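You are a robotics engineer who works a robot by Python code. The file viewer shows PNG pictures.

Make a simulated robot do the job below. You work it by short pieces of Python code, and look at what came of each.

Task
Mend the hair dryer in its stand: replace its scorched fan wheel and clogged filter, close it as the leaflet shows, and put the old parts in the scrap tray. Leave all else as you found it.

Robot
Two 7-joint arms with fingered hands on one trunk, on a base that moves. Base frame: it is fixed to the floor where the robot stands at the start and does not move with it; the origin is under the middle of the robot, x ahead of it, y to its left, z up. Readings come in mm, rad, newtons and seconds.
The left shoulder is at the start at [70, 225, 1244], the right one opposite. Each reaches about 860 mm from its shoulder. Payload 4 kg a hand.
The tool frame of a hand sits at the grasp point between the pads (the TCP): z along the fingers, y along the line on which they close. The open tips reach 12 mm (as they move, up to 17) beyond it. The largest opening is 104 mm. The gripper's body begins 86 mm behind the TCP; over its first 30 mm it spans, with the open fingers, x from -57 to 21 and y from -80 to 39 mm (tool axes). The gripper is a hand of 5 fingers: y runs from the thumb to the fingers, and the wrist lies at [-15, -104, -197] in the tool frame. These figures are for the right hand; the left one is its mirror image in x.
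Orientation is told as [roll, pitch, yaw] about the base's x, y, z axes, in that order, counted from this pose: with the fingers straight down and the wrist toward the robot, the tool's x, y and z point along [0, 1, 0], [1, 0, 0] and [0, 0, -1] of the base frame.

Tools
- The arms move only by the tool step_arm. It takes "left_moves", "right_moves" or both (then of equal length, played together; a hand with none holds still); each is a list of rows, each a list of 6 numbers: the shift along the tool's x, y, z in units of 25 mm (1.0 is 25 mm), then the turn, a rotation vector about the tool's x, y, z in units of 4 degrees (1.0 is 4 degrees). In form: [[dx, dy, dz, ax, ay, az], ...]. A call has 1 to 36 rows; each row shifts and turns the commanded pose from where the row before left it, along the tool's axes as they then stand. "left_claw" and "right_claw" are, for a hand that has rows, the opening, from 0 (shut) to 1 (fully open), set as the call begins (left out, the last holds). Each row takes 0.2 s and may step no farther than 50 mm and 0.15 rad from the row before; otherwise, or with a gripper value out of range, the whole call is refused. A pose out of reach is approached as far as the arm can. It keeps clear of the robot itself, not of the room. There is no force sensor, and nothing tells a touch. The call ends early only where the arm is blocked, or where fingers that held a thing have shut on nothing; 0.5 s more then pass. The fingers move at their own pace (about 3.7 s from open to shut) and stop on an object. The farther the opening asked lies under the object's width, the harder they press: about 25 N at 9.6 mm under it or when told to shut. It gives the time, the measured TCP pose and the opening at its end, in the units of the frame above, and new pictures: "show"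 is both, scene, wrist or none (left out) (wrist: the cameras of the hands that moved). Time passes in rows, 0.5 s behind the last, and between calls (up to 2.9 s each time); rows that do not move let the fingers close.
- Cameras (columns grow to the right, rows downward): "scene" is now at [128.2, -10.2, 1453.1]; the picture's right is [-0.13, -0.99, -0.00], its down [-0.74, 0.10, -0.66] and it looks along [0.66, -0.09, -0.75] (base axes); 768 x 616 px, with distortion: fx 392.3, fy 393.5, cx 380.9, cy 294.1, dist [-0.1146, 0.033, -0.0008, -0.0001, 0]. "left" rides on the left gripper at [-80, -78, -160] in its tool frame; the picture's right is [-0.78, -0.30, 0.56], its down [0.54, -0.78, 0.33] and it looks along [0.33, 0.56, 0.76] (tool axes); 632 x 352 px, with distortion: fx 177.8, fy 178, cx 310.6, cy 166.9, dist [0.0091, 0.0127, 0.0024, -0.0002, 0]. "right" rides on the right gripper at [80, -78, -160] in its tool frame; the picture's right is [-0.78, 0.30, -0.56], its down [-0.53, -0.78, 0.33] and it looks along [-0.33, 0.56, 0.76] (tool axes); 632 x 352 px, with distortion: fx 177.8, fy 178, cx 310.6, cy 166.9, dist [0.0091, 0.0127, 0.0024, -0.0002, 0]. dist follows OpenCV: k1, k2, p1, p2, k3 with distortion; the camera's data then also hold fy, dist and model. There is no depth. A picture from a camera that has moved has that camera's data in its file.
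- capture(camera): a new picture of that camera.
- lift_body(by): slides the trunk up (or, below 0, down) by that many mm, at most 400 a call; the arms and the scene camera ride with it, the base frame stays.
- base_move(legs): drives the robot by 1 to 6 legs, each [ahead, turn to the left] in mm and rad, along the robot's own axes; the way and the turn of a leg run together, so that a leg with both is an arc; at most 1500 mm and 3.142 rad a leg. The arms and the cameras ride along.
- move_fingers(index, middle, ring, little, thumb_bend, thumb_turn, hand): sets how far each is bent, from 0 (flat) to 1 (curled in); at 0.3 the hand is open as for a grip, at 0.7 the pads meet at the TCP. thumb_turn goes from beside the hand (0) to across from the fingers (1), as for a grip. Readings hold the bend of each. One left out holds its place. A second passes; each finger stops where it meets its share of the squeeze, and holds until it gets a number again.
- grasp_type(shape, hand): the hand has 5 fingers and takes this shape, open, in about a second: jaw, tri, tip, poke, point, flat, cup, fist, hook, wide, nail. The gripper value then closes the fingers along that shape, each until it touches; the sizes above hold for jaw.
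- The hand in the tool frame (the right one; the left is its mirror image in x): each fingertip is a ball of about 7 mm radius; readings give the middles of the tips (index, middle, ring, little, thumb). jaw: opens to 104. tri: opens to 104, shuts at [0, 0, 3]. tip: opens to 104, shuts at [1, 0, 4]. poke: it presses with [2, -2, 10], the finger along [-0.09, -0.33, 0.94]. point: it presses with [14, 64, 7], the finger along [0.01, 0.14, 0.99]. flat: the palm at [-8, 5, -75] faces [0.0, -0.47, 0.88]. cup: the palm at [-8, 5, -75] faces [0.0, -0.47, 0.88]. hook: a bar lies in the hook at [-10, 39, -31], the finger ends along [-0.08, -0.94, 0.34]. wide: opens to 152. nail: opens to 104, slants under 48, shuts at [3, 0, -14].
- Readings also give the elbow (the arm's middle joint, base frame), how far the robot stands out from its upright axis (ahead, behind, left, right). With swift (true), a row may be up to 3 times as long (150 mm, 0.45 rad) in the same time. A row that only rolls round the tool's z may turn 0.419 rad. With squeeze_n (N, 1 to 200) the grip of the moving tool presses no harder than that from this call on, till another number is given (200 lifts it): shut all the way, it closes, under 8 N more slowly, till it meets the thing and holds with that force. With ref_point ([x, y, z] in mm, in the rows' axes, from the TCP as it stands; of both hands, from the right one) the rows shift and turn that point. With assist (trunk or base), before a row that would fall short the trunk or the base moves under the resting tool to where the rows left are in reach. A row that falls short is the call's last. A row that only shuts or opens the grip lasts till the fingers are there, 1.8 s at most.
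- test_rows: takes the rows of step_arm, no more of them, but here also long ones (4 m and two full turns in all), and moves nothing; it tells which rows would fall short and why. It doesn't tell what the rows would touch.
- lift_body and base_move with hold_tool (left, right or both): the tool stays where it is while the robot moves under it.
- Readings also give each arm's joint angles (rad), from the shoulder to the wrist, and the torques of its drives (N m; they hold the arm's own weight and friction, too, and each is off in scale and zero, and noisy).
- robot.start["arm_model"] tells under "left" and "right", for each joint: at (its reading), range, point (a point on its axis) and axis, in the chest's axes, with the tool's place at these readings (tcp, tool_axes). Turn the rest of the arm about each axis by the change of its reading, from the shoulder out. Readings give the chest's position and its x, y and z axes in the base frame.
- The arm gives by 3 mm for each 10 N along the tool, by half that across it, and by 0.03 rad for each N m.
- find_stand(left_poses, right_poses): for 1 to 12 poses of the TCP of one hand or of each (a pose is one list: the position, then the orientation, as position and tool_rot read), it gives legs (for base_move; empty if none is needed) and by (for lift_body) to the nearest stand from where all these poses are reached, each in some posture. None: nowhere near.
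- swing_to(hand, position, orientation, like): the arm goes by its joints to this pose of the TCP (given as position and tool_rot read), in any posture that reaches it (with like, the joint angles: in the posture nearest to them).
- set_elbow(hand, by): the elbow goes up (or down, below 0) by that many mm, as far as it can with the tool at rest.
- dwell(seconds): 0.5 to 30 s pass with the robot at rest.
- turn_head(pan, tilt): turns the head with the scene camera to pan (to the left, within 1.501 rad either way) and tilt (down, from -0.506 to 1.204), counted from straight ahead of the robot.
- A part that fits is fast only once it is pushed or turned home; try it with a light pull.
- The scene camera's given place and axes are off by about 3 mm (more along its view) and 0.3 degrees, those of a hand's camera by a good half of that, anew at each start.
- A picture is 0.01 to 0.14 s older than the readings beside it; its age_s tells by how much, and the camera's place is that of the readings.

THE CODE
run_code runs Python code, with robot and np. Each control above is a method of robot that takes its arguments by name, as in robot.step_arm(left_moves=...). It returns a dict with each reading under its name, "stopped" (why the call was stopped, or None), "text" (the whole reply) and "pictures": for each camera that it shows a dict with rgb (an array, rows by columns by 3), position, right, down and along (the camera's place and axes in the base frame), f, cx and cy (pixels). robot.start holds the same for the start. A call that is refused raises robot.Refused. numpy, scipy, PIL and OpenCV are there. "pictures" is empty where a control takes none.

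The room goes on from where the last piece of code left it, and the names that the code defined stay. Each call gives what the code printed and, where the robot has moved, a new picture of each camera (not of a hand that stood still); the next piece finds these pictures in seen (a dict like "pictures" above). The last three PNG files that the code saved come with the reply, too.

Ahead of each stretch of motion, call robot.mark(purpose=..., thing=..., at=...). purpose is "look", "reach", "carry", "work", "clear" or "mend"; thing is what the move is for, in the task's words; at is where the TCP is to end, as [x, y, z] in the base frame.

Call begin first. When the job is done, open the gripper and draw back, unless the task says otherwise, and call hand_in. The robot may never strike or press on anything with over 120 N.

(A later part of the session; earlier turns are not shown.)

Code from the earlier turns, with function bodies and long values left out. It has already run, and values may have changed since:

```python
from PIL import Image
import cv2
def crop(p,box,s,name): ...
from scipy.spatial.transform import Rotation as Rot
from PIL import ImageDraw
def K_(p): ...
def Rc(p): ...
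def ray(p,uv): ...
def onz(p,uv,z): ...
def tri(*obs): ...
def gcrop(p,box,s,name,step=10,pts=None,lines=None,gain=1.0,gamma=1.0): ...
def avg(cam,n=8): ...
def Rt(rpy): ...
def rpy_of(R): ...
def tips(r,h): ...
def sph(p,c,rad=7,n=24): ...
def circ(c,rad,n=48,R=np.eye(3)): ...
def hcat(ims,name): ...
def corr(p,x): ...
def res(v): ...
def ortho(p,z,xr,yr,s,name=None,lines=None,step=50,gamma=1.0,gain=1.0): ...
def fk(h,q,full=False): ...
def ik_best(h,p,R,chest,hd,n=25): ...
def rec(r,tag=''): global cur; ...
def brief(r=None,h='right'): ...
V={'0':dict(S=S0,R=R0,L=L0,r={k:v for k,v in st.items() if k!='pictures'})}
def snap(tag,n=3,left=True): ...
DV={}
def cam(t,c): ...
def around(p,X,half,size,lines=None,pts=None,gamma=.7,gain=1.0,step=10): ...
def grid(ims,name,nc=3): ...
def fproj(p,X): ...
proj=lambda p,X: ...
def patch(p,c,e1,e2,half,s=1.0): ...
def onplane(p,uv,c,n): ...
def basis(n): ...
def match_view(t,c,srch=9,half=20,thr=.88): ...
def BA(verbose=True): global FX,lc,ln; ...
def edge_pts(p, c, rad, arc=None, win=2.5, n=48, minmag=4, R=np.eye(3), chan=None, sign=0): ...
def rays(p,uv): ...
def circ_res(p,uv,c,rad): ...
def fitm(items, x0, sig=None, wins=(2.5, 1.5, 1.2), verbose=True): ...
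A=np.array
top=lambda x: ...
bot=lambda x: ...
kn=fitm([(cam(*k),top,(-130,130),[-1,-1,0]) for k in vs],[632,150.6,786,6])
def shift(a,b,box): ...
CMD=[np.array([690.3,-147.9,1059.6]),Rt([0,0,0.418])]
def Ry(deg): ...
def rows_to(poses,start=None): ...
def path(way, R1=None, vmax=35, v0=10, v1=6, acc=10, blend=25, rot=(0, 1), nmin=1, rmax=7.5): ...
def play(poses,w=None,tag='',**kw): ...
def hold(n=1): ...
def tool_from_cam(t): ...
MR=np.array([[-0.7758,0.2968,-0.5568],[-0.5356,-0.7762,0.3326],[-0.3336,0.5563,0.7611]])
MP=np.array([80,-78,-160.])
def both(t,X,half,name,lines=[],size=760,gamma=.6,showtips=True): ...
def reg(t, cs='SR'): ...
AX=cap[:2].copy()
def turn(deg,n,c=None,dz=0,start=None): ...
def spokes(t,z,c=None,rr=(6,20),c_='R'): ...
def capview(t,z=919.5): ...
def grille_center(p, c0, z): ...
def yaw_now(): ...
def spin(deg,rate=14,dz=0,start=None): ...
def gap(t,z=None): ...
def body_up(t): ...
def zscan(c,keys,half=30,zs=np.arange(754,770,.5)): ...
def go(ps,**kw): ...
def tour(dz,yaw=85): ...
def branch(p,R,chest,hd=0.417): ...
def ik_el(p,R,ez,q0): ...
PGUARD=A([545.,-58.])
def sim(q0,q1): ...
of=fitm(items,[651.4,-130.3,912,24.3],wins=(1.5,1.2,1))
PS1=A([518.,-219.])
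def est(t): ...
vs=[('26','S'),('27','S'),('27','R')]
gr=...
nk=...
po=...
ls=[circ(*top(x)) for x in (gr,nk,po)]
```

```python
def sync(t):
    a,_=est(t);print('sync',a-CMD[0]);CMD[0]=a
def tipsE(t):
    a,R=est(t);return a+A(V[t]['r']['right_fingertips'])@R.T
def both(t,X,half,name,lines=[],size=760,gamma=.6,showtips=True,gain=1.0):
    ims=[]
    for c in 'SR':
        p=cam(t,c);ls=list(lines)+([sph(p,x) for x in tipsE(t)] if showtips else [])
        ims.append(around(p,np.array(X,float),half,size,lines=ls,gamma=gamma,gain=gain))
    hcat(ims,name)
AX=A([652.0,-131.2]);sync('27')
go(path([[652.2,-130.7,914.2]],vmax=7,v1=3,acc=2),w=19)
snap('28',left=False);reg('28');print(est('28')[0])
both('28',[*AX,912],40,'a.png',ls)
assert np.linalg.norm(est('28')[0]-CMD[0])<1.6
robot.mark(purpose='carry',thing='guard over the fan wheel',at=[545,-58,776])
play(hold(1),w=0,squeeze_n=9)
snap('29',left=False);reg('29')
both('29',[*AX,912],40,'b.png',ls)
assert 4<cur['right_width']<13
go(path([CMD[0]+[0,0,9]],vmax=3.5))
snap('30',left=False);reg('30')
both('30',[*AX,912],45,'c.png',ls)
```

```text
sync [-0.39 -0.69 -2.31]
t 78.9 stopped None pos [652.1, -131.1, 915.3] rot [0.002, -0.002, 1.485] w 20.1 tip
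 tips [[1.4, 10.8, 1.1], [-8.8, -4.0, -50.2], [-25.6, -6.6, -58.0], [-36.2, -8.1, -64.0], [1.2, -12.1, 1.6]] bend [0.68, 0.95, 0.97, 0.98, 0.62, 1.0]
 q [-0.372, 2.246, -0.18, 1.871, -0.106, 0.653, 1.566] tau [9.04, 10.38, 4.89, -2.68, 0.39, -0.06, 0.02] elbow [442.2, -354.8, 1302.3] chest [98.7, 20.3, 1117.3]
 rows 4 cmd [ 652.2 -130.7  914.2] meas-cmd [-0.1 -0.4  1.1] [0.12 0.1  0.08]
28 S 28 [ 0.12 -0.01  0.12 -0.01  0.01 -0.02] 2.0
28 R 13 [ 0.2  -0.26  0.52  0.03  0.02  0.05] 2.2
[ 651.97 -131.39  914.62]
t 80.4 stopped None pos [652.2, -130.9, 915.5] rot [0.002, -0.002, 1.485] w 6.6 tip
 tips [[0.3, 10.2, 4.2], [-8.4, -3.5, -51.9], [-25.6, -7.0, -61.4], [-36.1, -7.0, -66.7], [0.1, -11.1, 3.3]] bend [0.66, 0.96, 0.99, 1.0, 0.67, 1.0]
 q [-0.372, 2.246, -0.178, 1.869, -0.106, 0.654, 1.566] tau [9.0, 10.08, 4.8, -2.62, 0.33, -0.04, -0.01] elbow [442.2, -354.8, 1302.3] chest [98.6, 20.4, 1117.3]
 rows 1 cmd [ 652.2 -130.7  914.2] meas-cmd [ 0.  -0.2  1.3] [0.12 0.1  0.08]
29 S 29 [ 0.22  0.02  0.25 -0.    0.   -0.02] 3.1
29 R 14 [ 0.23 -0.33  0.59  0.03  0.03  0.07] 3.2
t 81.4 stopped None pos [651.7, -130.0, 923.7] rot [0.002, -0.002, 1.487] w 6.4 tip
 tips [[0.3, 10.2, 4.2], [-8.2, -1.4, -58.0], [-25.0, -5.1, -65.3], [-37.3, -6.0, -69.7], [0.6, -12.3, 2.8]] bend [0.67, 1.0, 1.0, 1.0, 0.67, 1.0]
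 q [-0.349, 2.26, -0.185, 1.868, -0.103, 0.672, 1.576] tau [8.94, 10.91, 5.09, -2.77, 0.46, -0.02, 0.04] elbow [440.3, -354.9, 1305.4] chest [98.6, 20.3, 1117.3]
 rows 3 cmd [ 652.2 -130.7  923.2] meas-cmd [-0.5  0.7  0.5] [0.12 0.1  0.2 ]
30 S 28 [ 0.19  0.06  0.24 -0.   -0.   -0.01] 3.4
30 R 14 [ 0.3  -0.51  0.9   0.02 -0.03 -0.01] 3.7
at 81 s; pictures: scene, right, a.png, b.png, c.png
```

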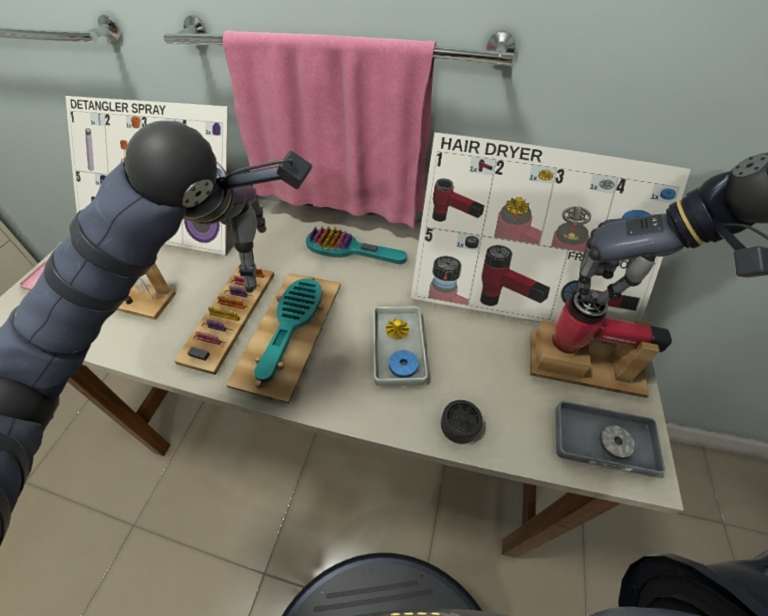

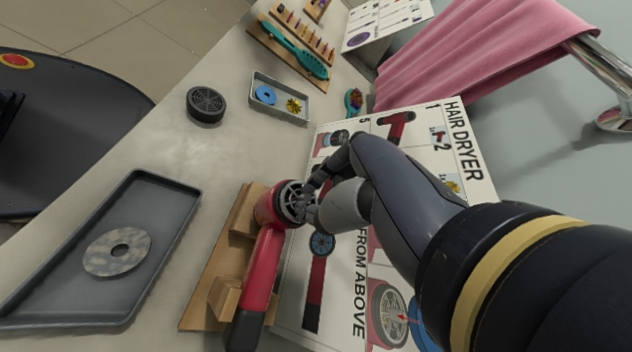

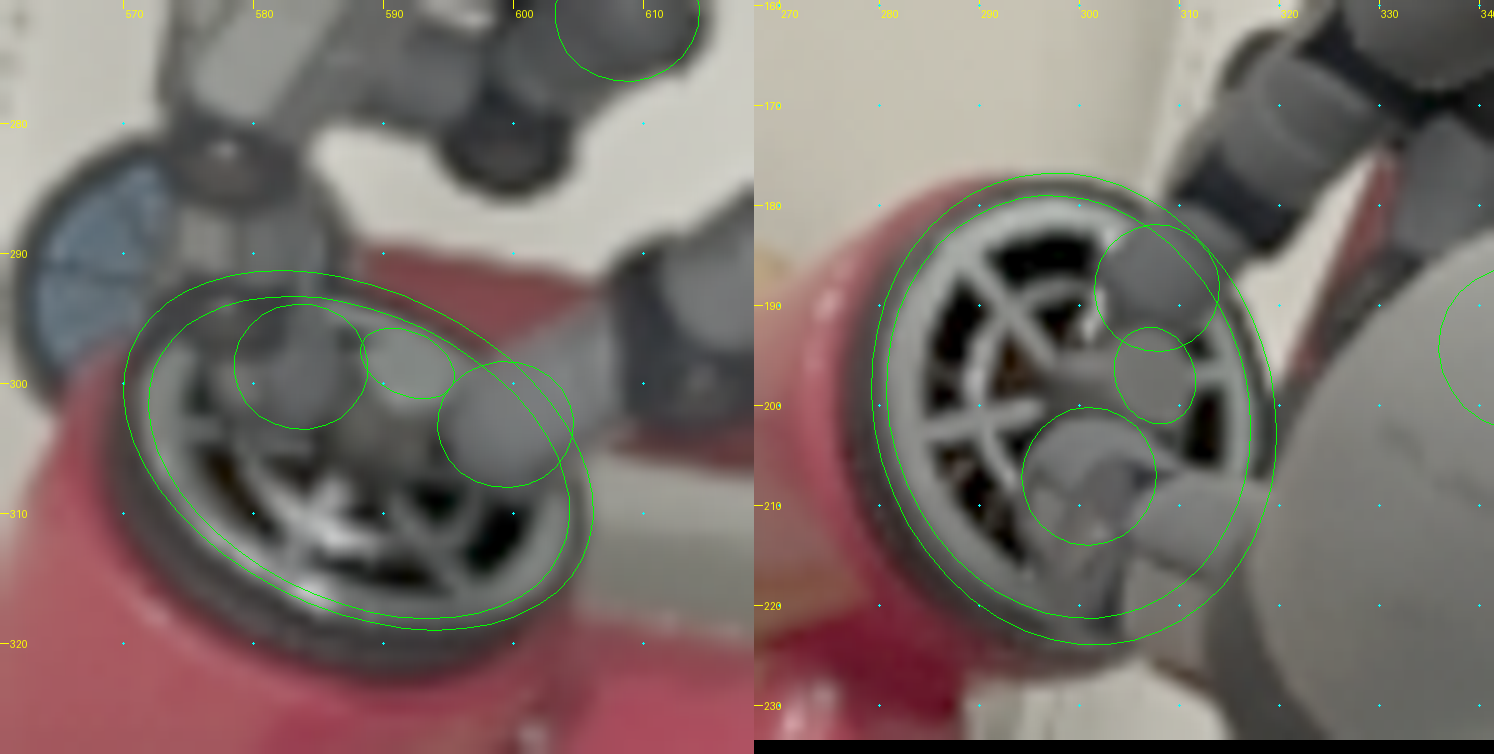

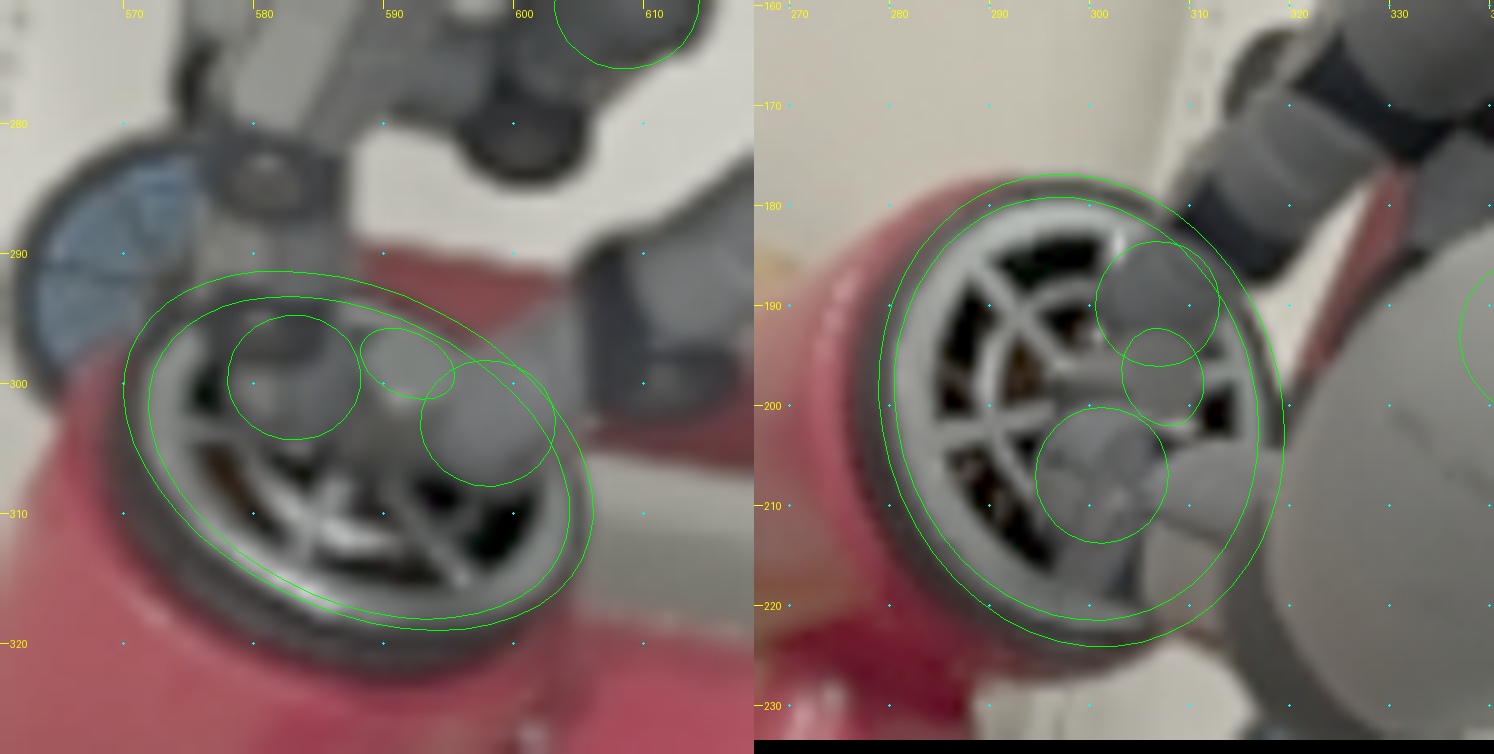

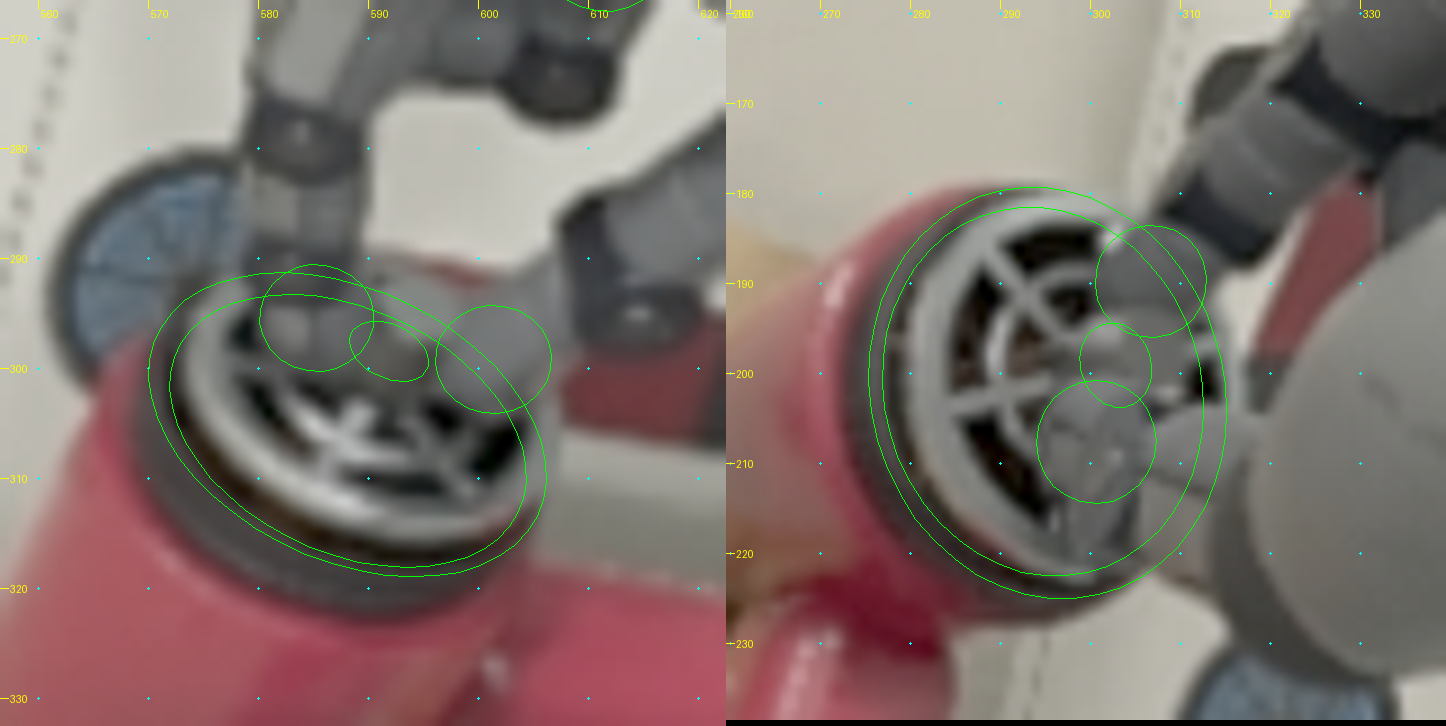

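```python
go(path([CMD[0]+[0,0,32],[*PGUARD,950],[*PGUARD,786]],blend=[18,60],v0=6,v1=5,acc=8))
snap('31',left=False);reg('31');sync('31')
T=est('31')[0]
x=fitm([(cam('31','S'),top,(-80,80),[-1,-1,-1]),(cam('31','R'),top,(-90,60),[-1,-1,-1])],[T[0],T[1],T[2]-12.6,23.7],sig=[3,3,3,.1],wins=(1.5,1.2,1))
both('31',[*PGUARD,775],45,'a.png',[circ([T[0],T[1],T[2]-12.6],23.7),circ([T[0],T[1],T[2]-16],23.7)])
both('31',[*AX,895],45,'b.png',[circ(*top(nk))],showtips=False,gamma=.5)
```

```text
t 84.2 stopped None pos [543.9, -55.6, 786.8] rot [0.002, -0.002, 1.487] w 6.4 tip
 tips [[0.3, 10.2, 4.2], [-8.2, -1.4, -58.0], [-24.6, -3.4, -66.1], [-37.3, -6.0, -69.7], [0.6, -12.3, 2.8]] bend [0.67, 1.0, 1.0, 1.0, 0.67, 1.0]
 q [-0.815, 2.183, 0.045, 2.201, -0.143, 0.047, 1.497] tau [9.18, 6.14, 3.99, 0.85, -0.04, -0.08, 0.01] elbow [500.2, -338.2, 1235.1] chest [98.6, 20.4, 1117.3]
 rows 12 cmd [545. -58. 786.] meas-cmd [-1.1  2.4  0.8] [0.12 0.1  0.2 ]
31 S 33 [ 0.04  0.01  0.05 -0.01  0.01 -0.02] 2.0
31 R 5 [ 0.07  0.14  0.2  -0.01 -0.02  0.02] 1.5
sync [-0.79  0.88  1.34]
[545.56 -57.64 774.    23.69] [(14, 0.15)]
at 84 s; pictures: scene, right, a.png, b.png
```

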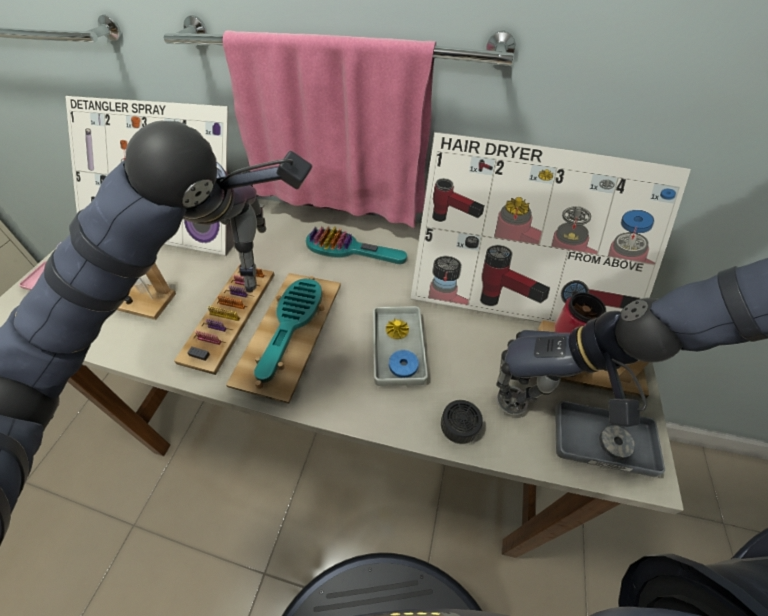

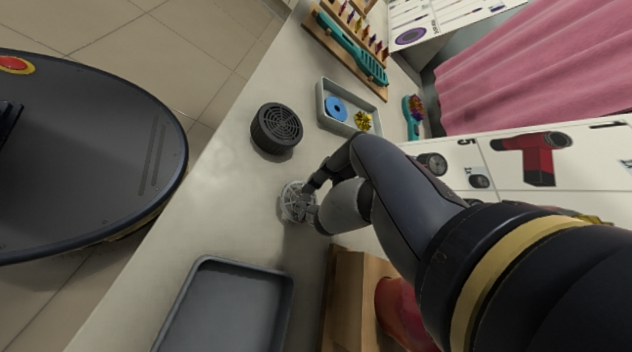

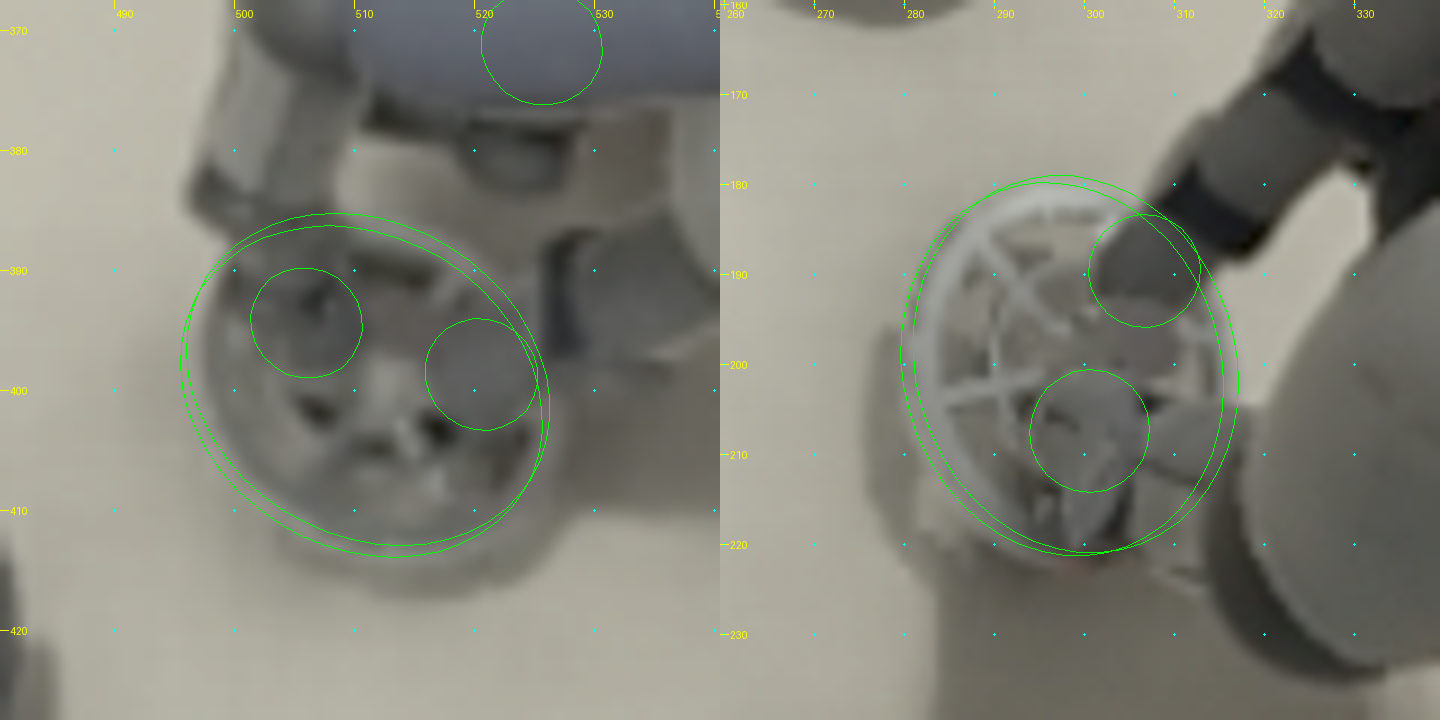

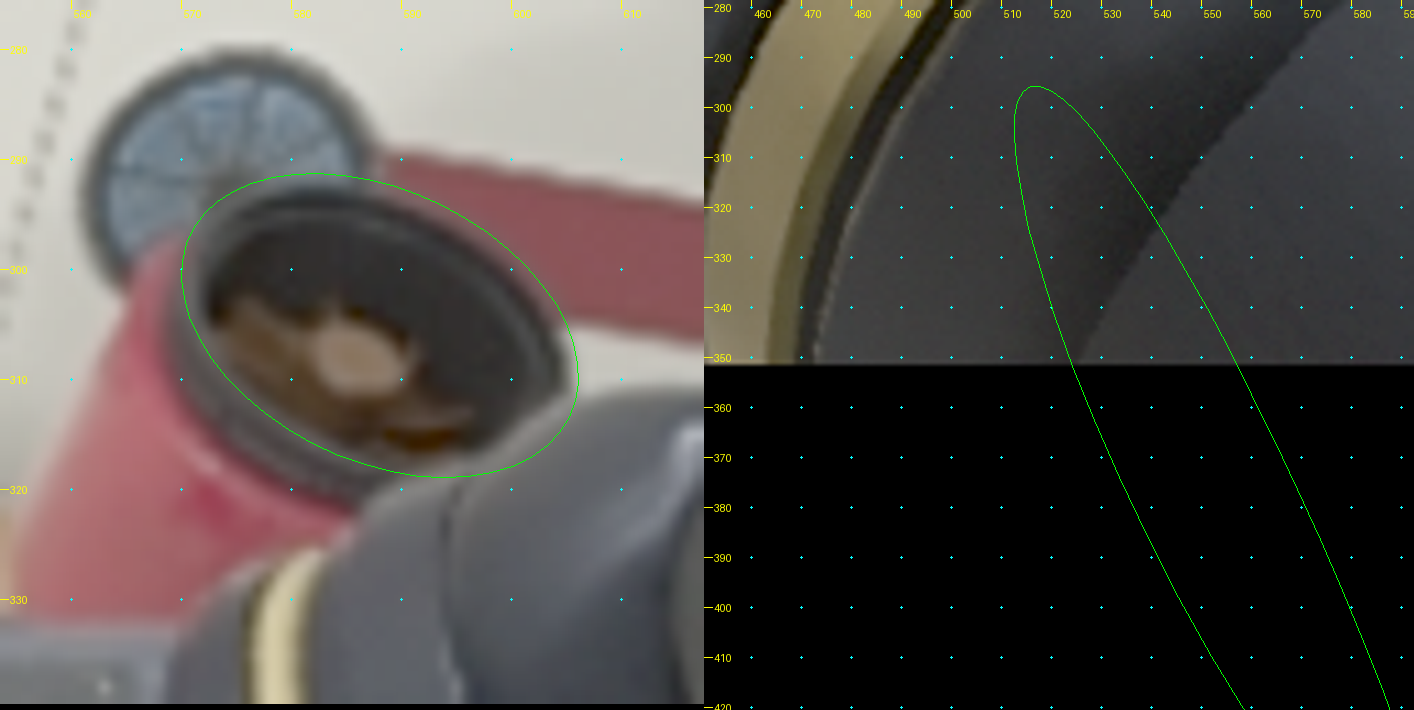

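```python
go(path([[CMD[0][0],CMD[0][1],776.3]],vmax=5,v1=3,acc=2))
snap('32',left=False);reg('32');G_TCP=est('32')[0];print(G_TCP)
robot.mark(purpose='reach',thing='scorched fan wheel',at=[652,-131,896])
go(hold(1)+path([[CMD[0][0],CMD[0][1],945],[652.2,-130.7,952],[652.2,-130.7,928]],blend=[60,22],v0=6),w=19)
snap('33',n=6,left=False);reg('33');sync('33')
both('33',[*AX,912],48,'a.png',[],gamma=.5)
around(cam('33','S'),A([*PGUARD,765]),45,600).save('b.png')
```

```text
t 85.1 stopped None pos [545.2, -57.6, 776.5] rot [0.002, 0.0, 1.485] w 6.4 tip
 tips [[0.3, 10.2, 4.2], [-8.2, -1.4, -58.0], [-24.6, -3.4, -66.1], [-37.3, -6.0, -69.7], [0.6, -12.3, 2.8]] bend [0.67, 1.0, 1.0, 1.0, 0.67, 1.0]
 q [-0.869, 2.171, 0.077, 2.185, -0.15, 0.033, 1.485] tau [9.04, 5.66, 4.38, 0.53, -0.1, -0.09, -0.03] elbow [506.3, -341.5, 1223.5] chest [98.7, 20.3, 1117.3]
 rows 3 cmd [544.21 -57.12 776.3 ] meas-cmd [ 0.99 -0.48  0.2 ] [0.01 0.11 0.08]
32 S 34 [-0.07 -0.06 -0.08 -0.01  0.02 -0.02] 3.0
32 R 6 [-0.35 -1.12  0.47  0.08 -0.06 -0.08] 4.5
[544.54 -57.94 776.71]
t 88.8 stopped None pos [651.6, -130.7, 928.7] rot [0.002, -0.002, 1.487] w 20.6 tip
 tips [[0.6, 17.3, 4.3], [-8.7, -4.4, -48.2], [-24.6, -6.8, -55.8], [-37.0, -8.3, -62.3], [-0.4, -17.5, 3.2]] bend [0.62, 0.93, 0.95, 0.96, 0.63, 1.0]
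 q [-0.34, 2.264, -0.188, 1.866, -0.098, 0.681, 1.576] tau [7.79, 11.08, 5.14, -2.47, 0.47, -0.17, 0.02] elbow [438.8, -354.3, 1309.6] chest [97.6, 21.1, 1117.8]
 rows 12 cmd [ 652.2 -130.7  928. ] meas-cmd [-0.6  0.   0.7] [0.12 0.1  0.2 ]
33 S 27 [ 0.07 -0.01  0.09 -0.01  0.01 -0.  ] 1.1
33 R 13 [-0.    0.12  0.13 -0.04 -0.03 -0.03] 0.9
sync [-0.15 -0.72  0.25]
at 89 s; pictures: scene, right, a.png, b.png
```

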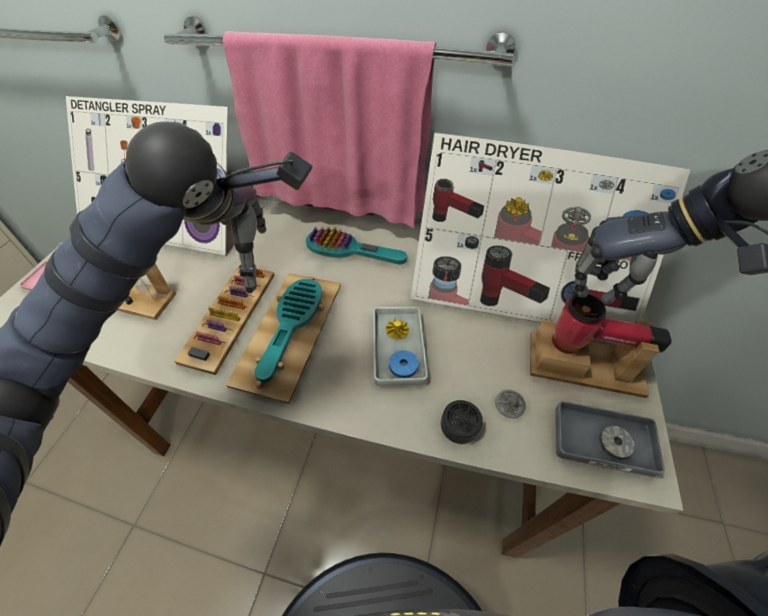

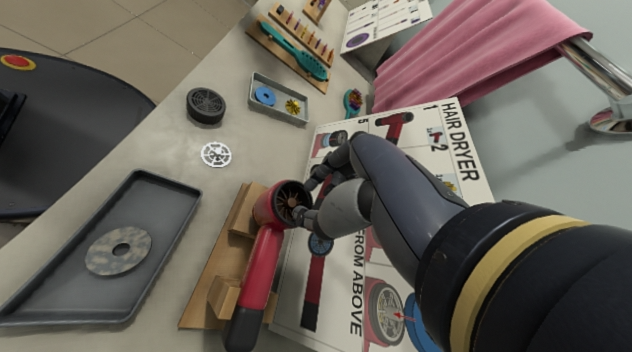

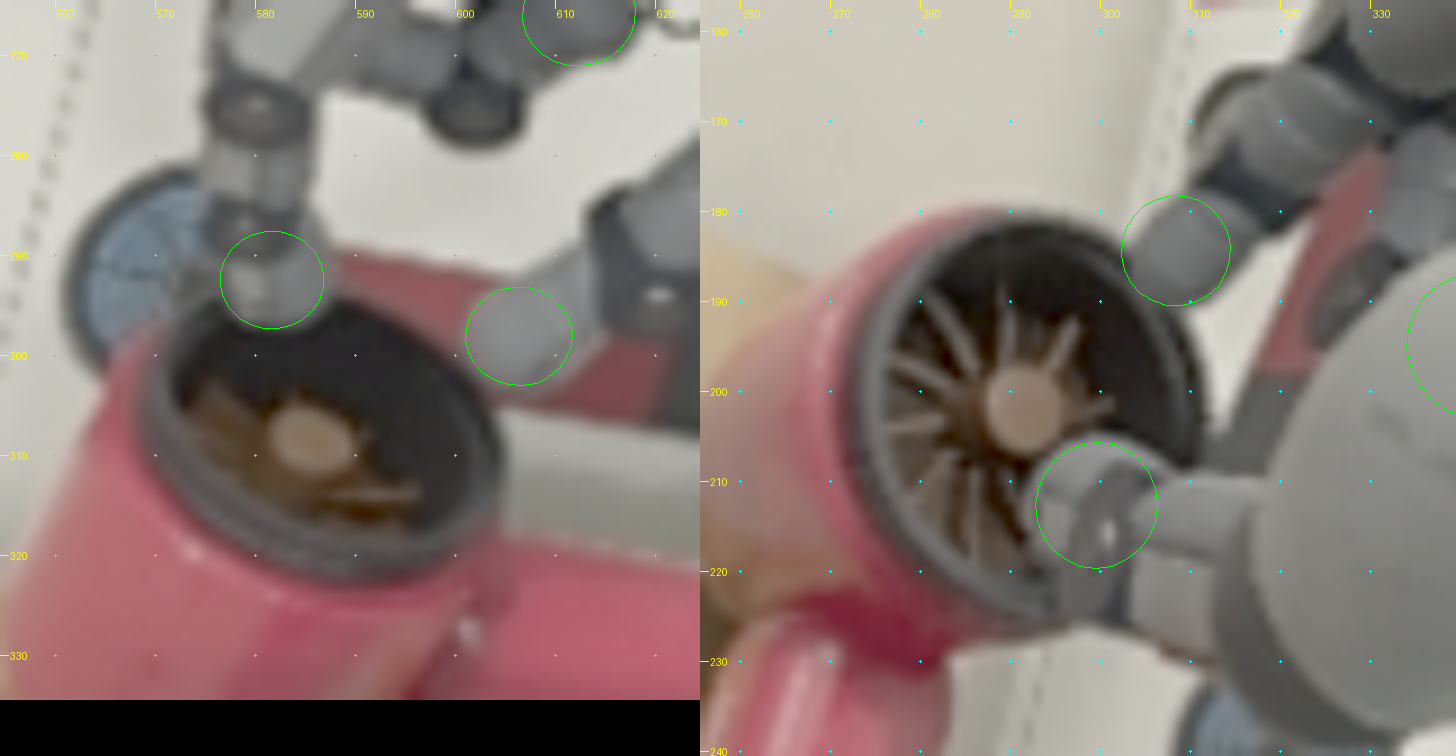

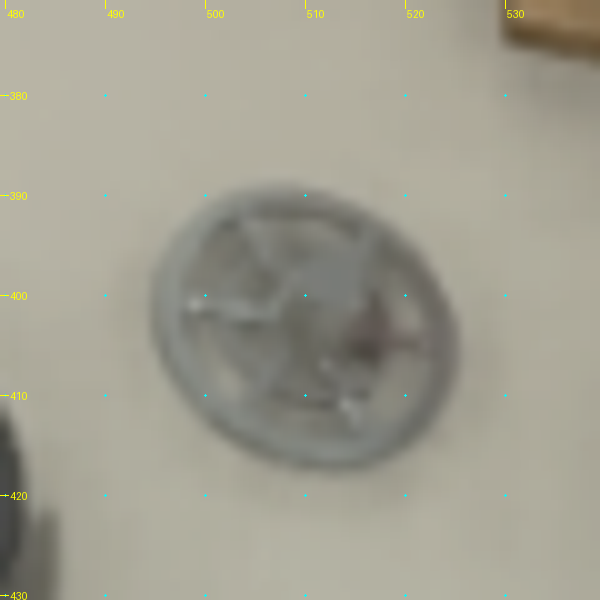

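```python
vs=[('33','S'),('31','S'),('33','R')]
ok=fitm([(cam(*k),top,None,[-1,-1,-1]) for k in vs],[652,-131.2,897,5.8],wins=(2,1.2,1))
rim=fitm([(cam(*k),top,(95,265),[1,0,0]) for k in vs]+[(cam('26','R'),top,(90,130),[1,1,1]),(cam('26','R'),top,(230,270),[1,1,1])],[652,-131.2,901,26.3],wins=(1.5,1.2,1))
ri=fitm([(cam(*k),top,(-80,80),[1,1,1.5]) for k in vs],[652,-131.2,901,24.3],sig=[1,1,1,2],wins=(1.5,1.2,1))
T,R=est('33')
for n,a,b in (('thumb IP side',(620,294.5),(300,214.5)),('index DIP side',(578.5,288),(313.3,176.3)),('index PIP side',(580,276),(314.5,169))):
    X,e=tri((cam('33','S'),a),(cam('33','R'),b));print(n,R.T@(X-T),e)
# side view of the hand in its y-z plane, from both cameras
def side(t,c,x0=0,s=7):
    T,R=est(t);p=cam(t,c);ys=np.arange(50,-60,-1/s);zs=np.arange(-50,40,1/s);Y,Z=np.meshgrid(ys,zs)
    uv=fproj(p,T+np.c_[np.full(Y.size,x0),Y.ravel(),Z.ravel()]@R.T).astype(np.float32)
    a=cv2.remap(p['f32'].astype(np.float32),uv[:,0].reshape(Y.shape),uv[:,1].reshape(Y.shape),cv2.INTER_CUBIC);im=Image.fromarray((np.clip(a/200,0,1)**.6*255).astype(np.uint8));d=ImageDraw.Draw(im)
    for y in range(-50,50,10):
        d.text(((50-y)*s,0),str(y),fill=(255,255,0))
        for z in range(-40,40,10): d.ellipse([(50-y)*s-1,(z+50)*s-1,(50-y)*s+1,(z+50)*s+1],fill=(0,255,255));d.text((0,(z+50)*s),str(z),fill=(255,255,0))
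    return im
hcat([side('33','S'),side('30','S')],'a.png')
both('33',[*AX,905],40,'b.png',[circ(*top(x)) for x in (ok,rim,ri)],gamma=.5,showtips=False)
V['33']['L']=avg('left',6);reg('33','L')
kn=fitm([(cam(*k),top,(-130,130),[-1,-1,0]) for k in (('0','S'),('0','L'),('1','S'),('1','R'),('1','L'),('33','L'),('33','S'),('33','R'),('31','R'))],kn)
grid([around(cam(*k),kn[:3]-[0,0,10],32,520,lines=[circ(*top(kn)),circ(kn[:3]-[0,0,10],20.5)]) for k in (('33','L'),('33','S'),('31','R'),('1','R'),('33','R'),('26','R'))],'c.png')
```

```text
[ 651.49 -130.67  895.53    5.89] [(49, 0.07), (49, 0.1), (49, 0.14)]
[ 650.35 -131.15  902.68   25.48] [(19, 0.1), (21, 0.08), (13, 0.28), (3, 0.18)]
[ 651.82 -130.56  902.19   23.58] [(20, 0.16), (21, 0.17), (21, 0.18)]
thumb IP side [  8.96 -27.11 -18.23] [0.0, 0.0]
index DIP side [ 2.13 24.82 -3.85] [0.0, 0.0]
index PIP side [  5.64  27.68 -20.94] [6.7, 6.7]
33 L 3 [-0.08  0.29  0.31 -0.04 -0.03  0.02] 0.8
[632.64 150.58 783.56   5.67] [(35, 0.05), (35, 0.09), (35, 0.09), (35, 0.15), (35, 0.14), (35, 0.19), (35, 0.08), (35, 0.28), (35, 0.21)]
at 89 s; pictures: a.png, b.png, c.png
```

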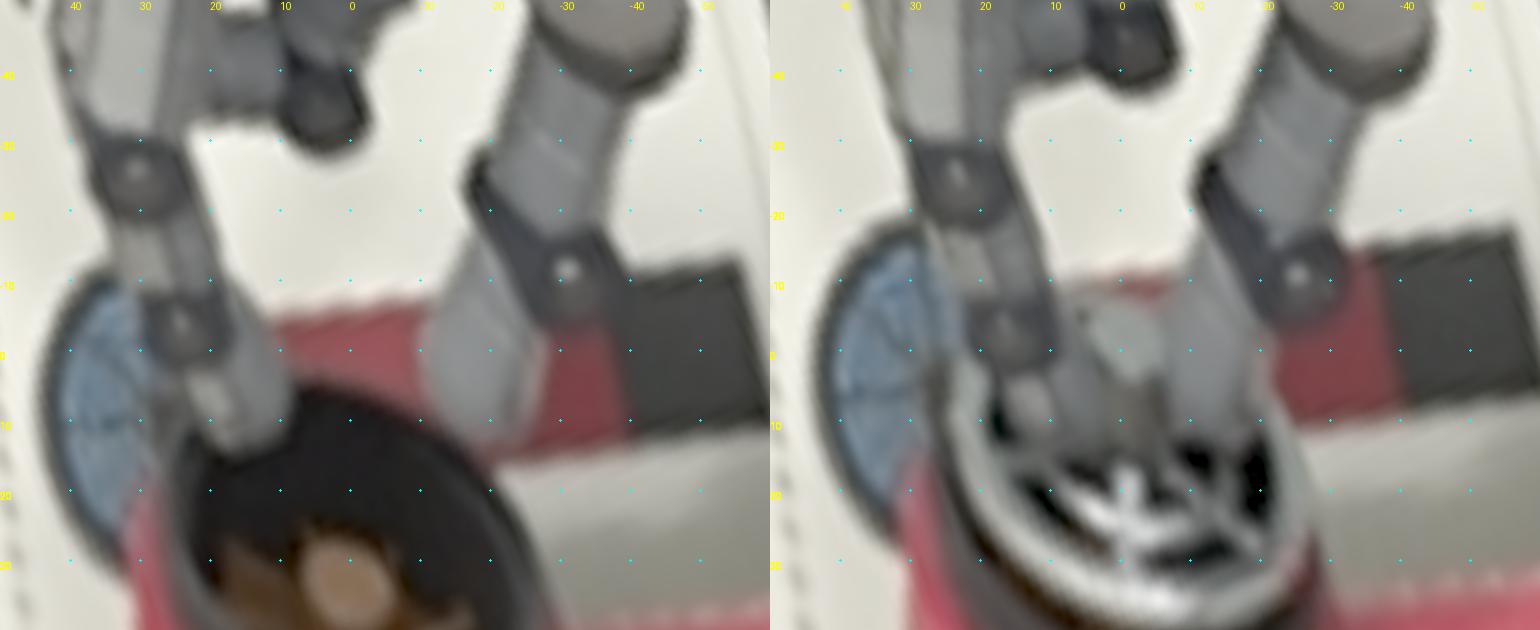

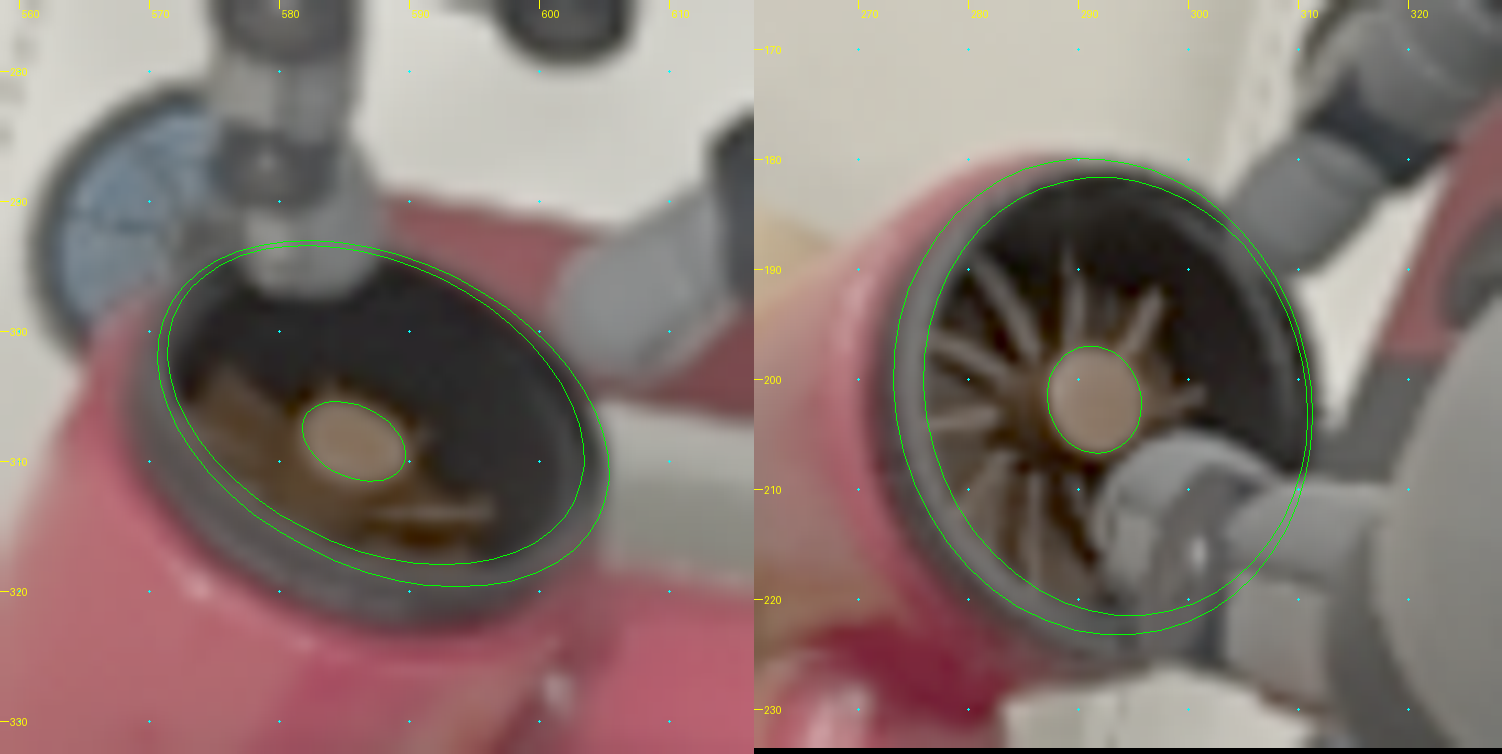

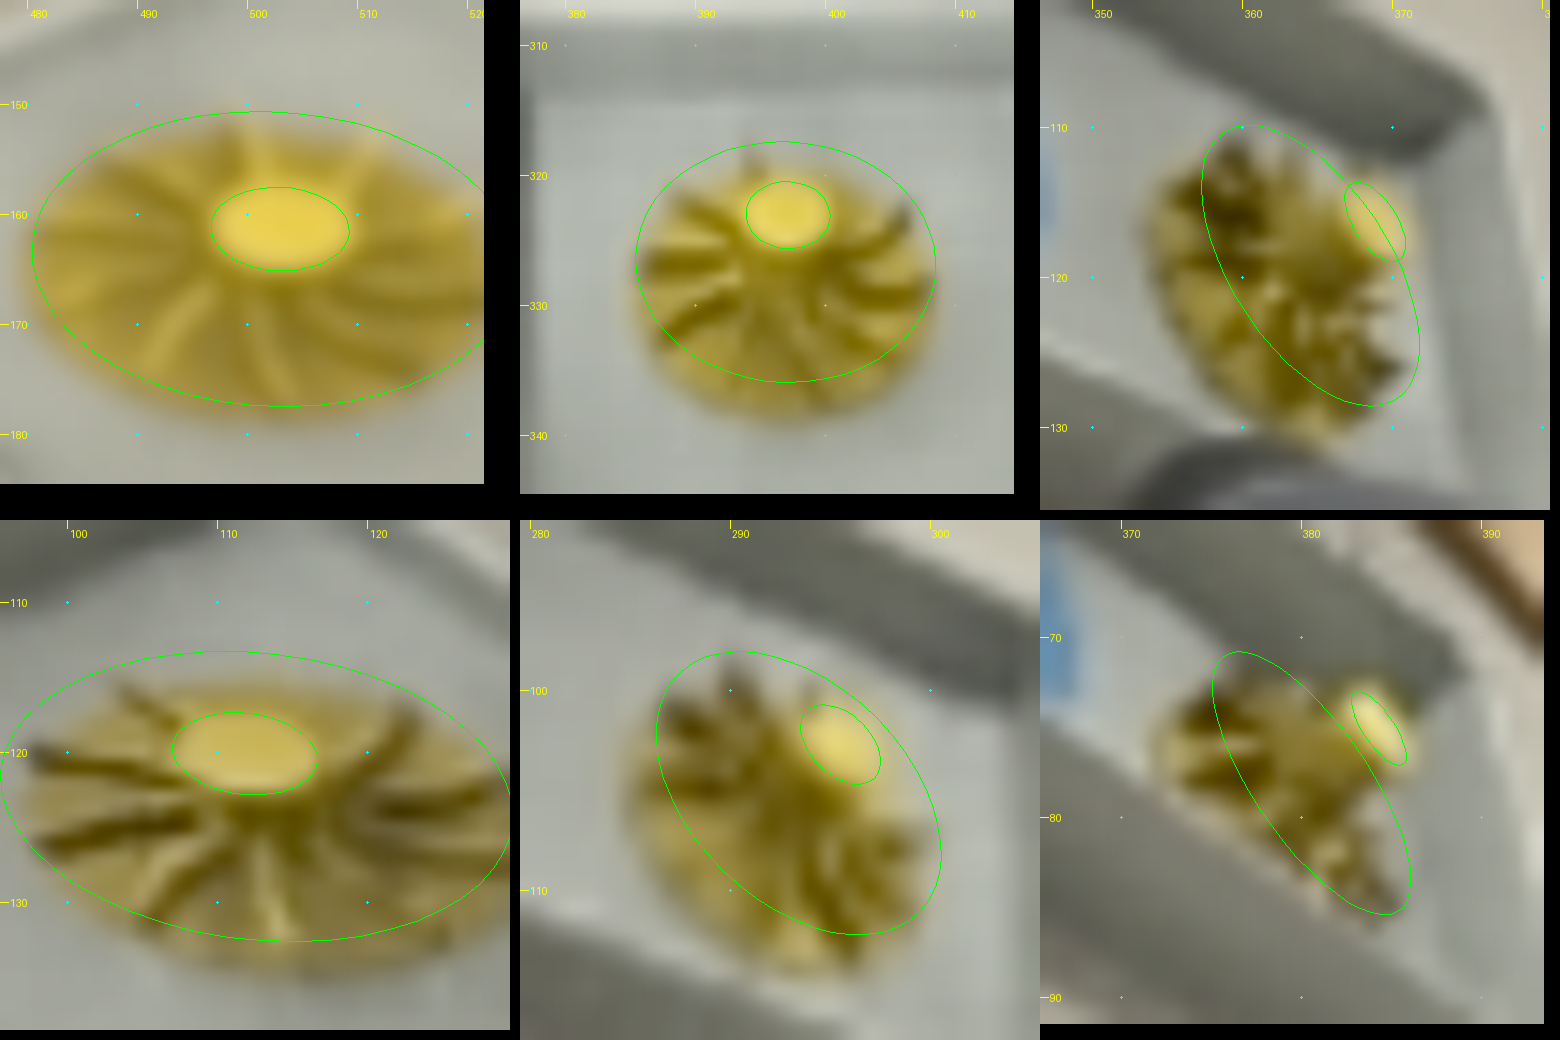

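```python
AX=A([651.6,-130.7])
go(path([[651.8,-130.4,911]],vmax=5,v0=4,v1=3,acc=2),w=12.2)
snap('34',n=5,left=False);reg('34');sync('34')
ls=[circ(*top(ok)),circ([*AX,902],23.7)]
both('34',[*AX,905],40,'a.png',ls,gamma=.5);side('34','S').save('b.png')
```

```text
t 90.1 stopped None pos [651.6, -130.7, 909.9] rot [0.004, -0.002, 1.487] w 11.2 tip
 tips [[0.7, 12.1, 4.3], [-8.2, -3.9, -47.1], [-25.2, -6.3, -55.8], [-35.6, -7.8, -62.5], [0.1, -13.4, 3.2]] bend [0.65, 0.93, 0.95, 0.96, 0.66, 1.0]
 q [-0.387, 2.243, -0.173, 1.869, -0.105, 0.644, 1.557] tau [9.32, 10.17, 4.88, -2.37, 0.38, -0.1, 0.01] elbow [447.8, -355.6, 1300.3] chest [97.7, 21.0, 1117.8]
 rows 4 cmd [ 651.8 -130.4  911. ] meas-cmd [-0.2 -0.3 -1.1] [0.13 0.22 0.2 ]
34 S 28 [ 0.16 -0.02  0.14 -0.01  0.01 -0.01] 2.0
34 R 14 [-0.75 -0.2   0.91  0.01 -0.04  0.06] 3.7
sync [ 0.08 -0.38 -0.56]
at 90 s; pictures: scene, right, a.png, b.png
```

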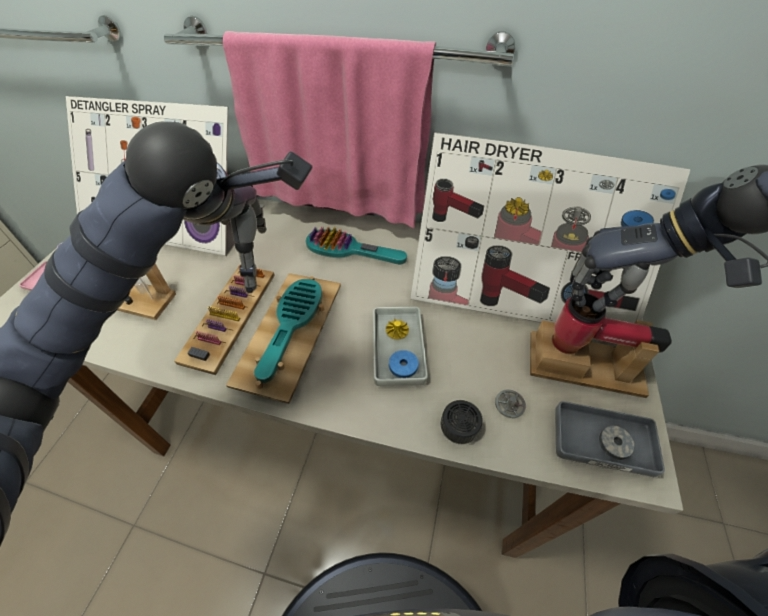

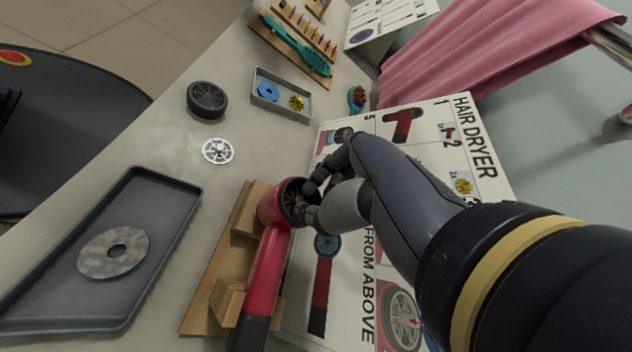

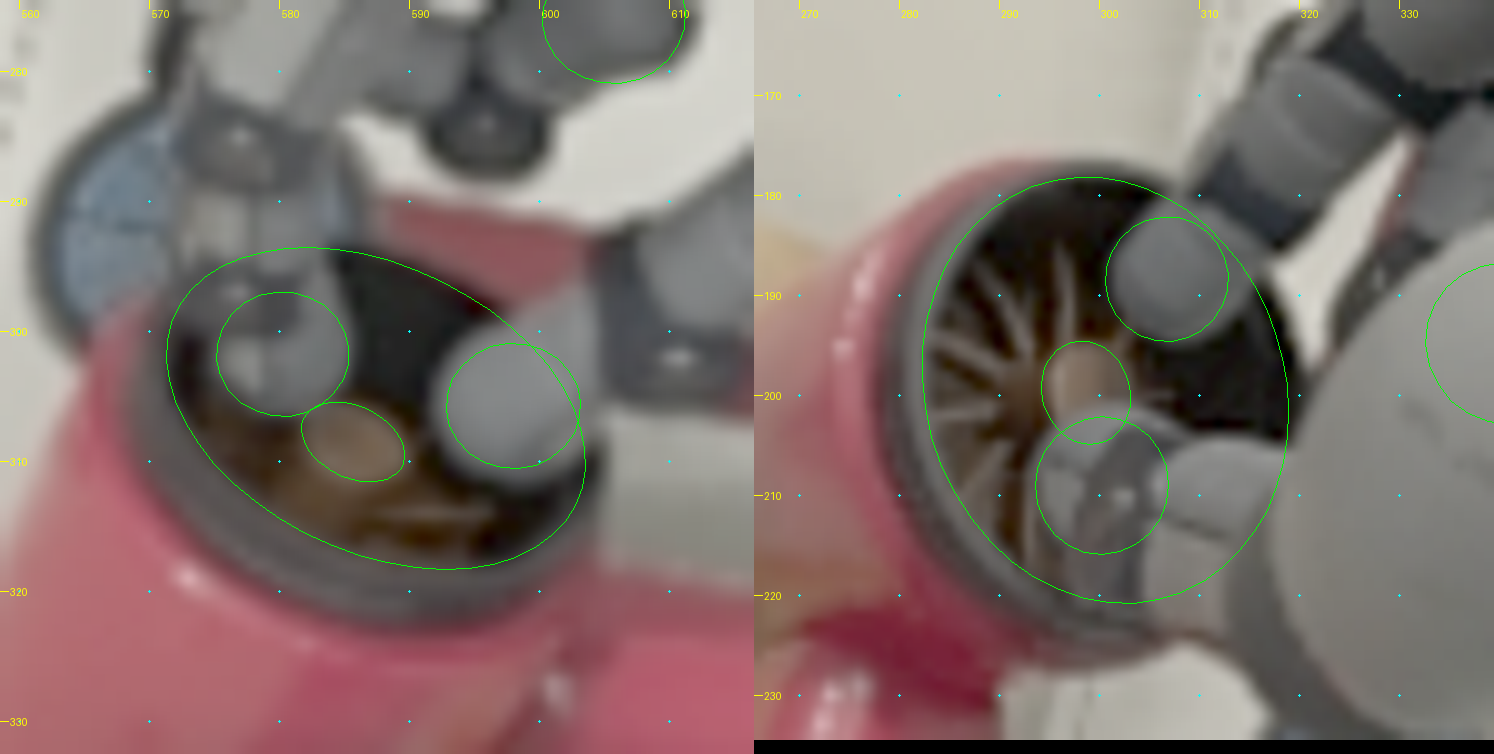

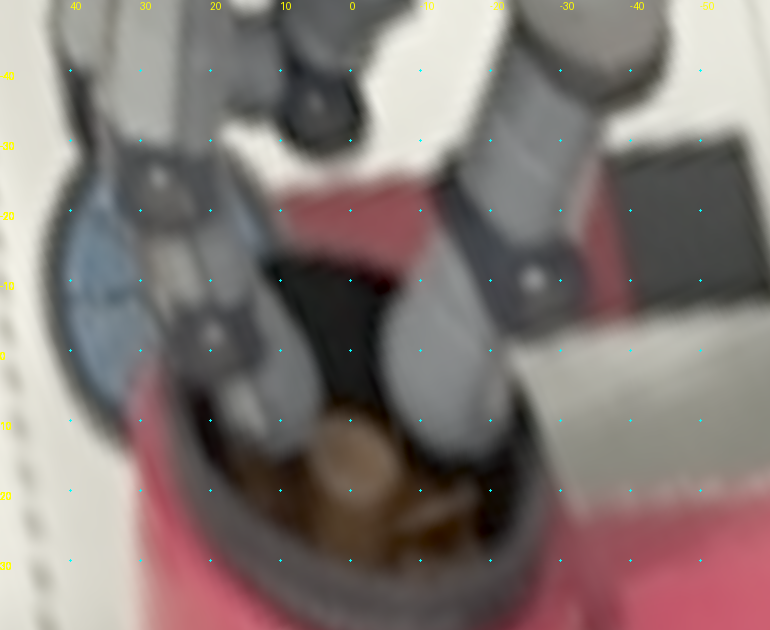

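```python
go(path([[651.9,-130.5,897.5]],vmax=3,v0=2,v1=2,acc=1),w=15.3)
snap('35',n=5,left=False);reg('35');print(est('35')[0])
both('35',[*AX,900],40,'a.png',ls,gamma=.5);side('35','S').save('b.png')
```

```text
t 91.5 stopped None pos [652.1, -129.3, 900.3] rot [0.002, -0.003, 1.487] w 14.3 tip
 tips [[0.7, 12.1, 4.3], [-8.2, -3.9, -47.1], [-25.2, -6.3, -55.8], [-35.6, -7.8, -62.5], [-0.4, -13.9, 2.9]] bend [0.66, 0.93, 0.95, 0.96, 0.64, 1.0]
 q [-0.422, 2.227, -0.157, 1.864, -0.108, 0.621, 1.545] tau [7.64, 9.33, 4.12, -1.76, 0.13, -0.17, -0.04] elbow [451.3, -356.4, 1287.0] chest [97.1, 21.0, 1117.8]
 rows 5 cmd [ 651.9 -130.5  897.5] meas-cmd [0.2 1.2 2.8] [0.18 0.1  0.2 ]
35 S 29 [ 0.12 -0.05  0.1  -0.01  0.01 -0.02] 2.5
35 R 15 [-0.1   0.04  0.13  0.02  0.    0.04] 1.5
[ 652.29 -129.52  899.61]
at 91 s; pictures: scene, right, a.png, b.png
```

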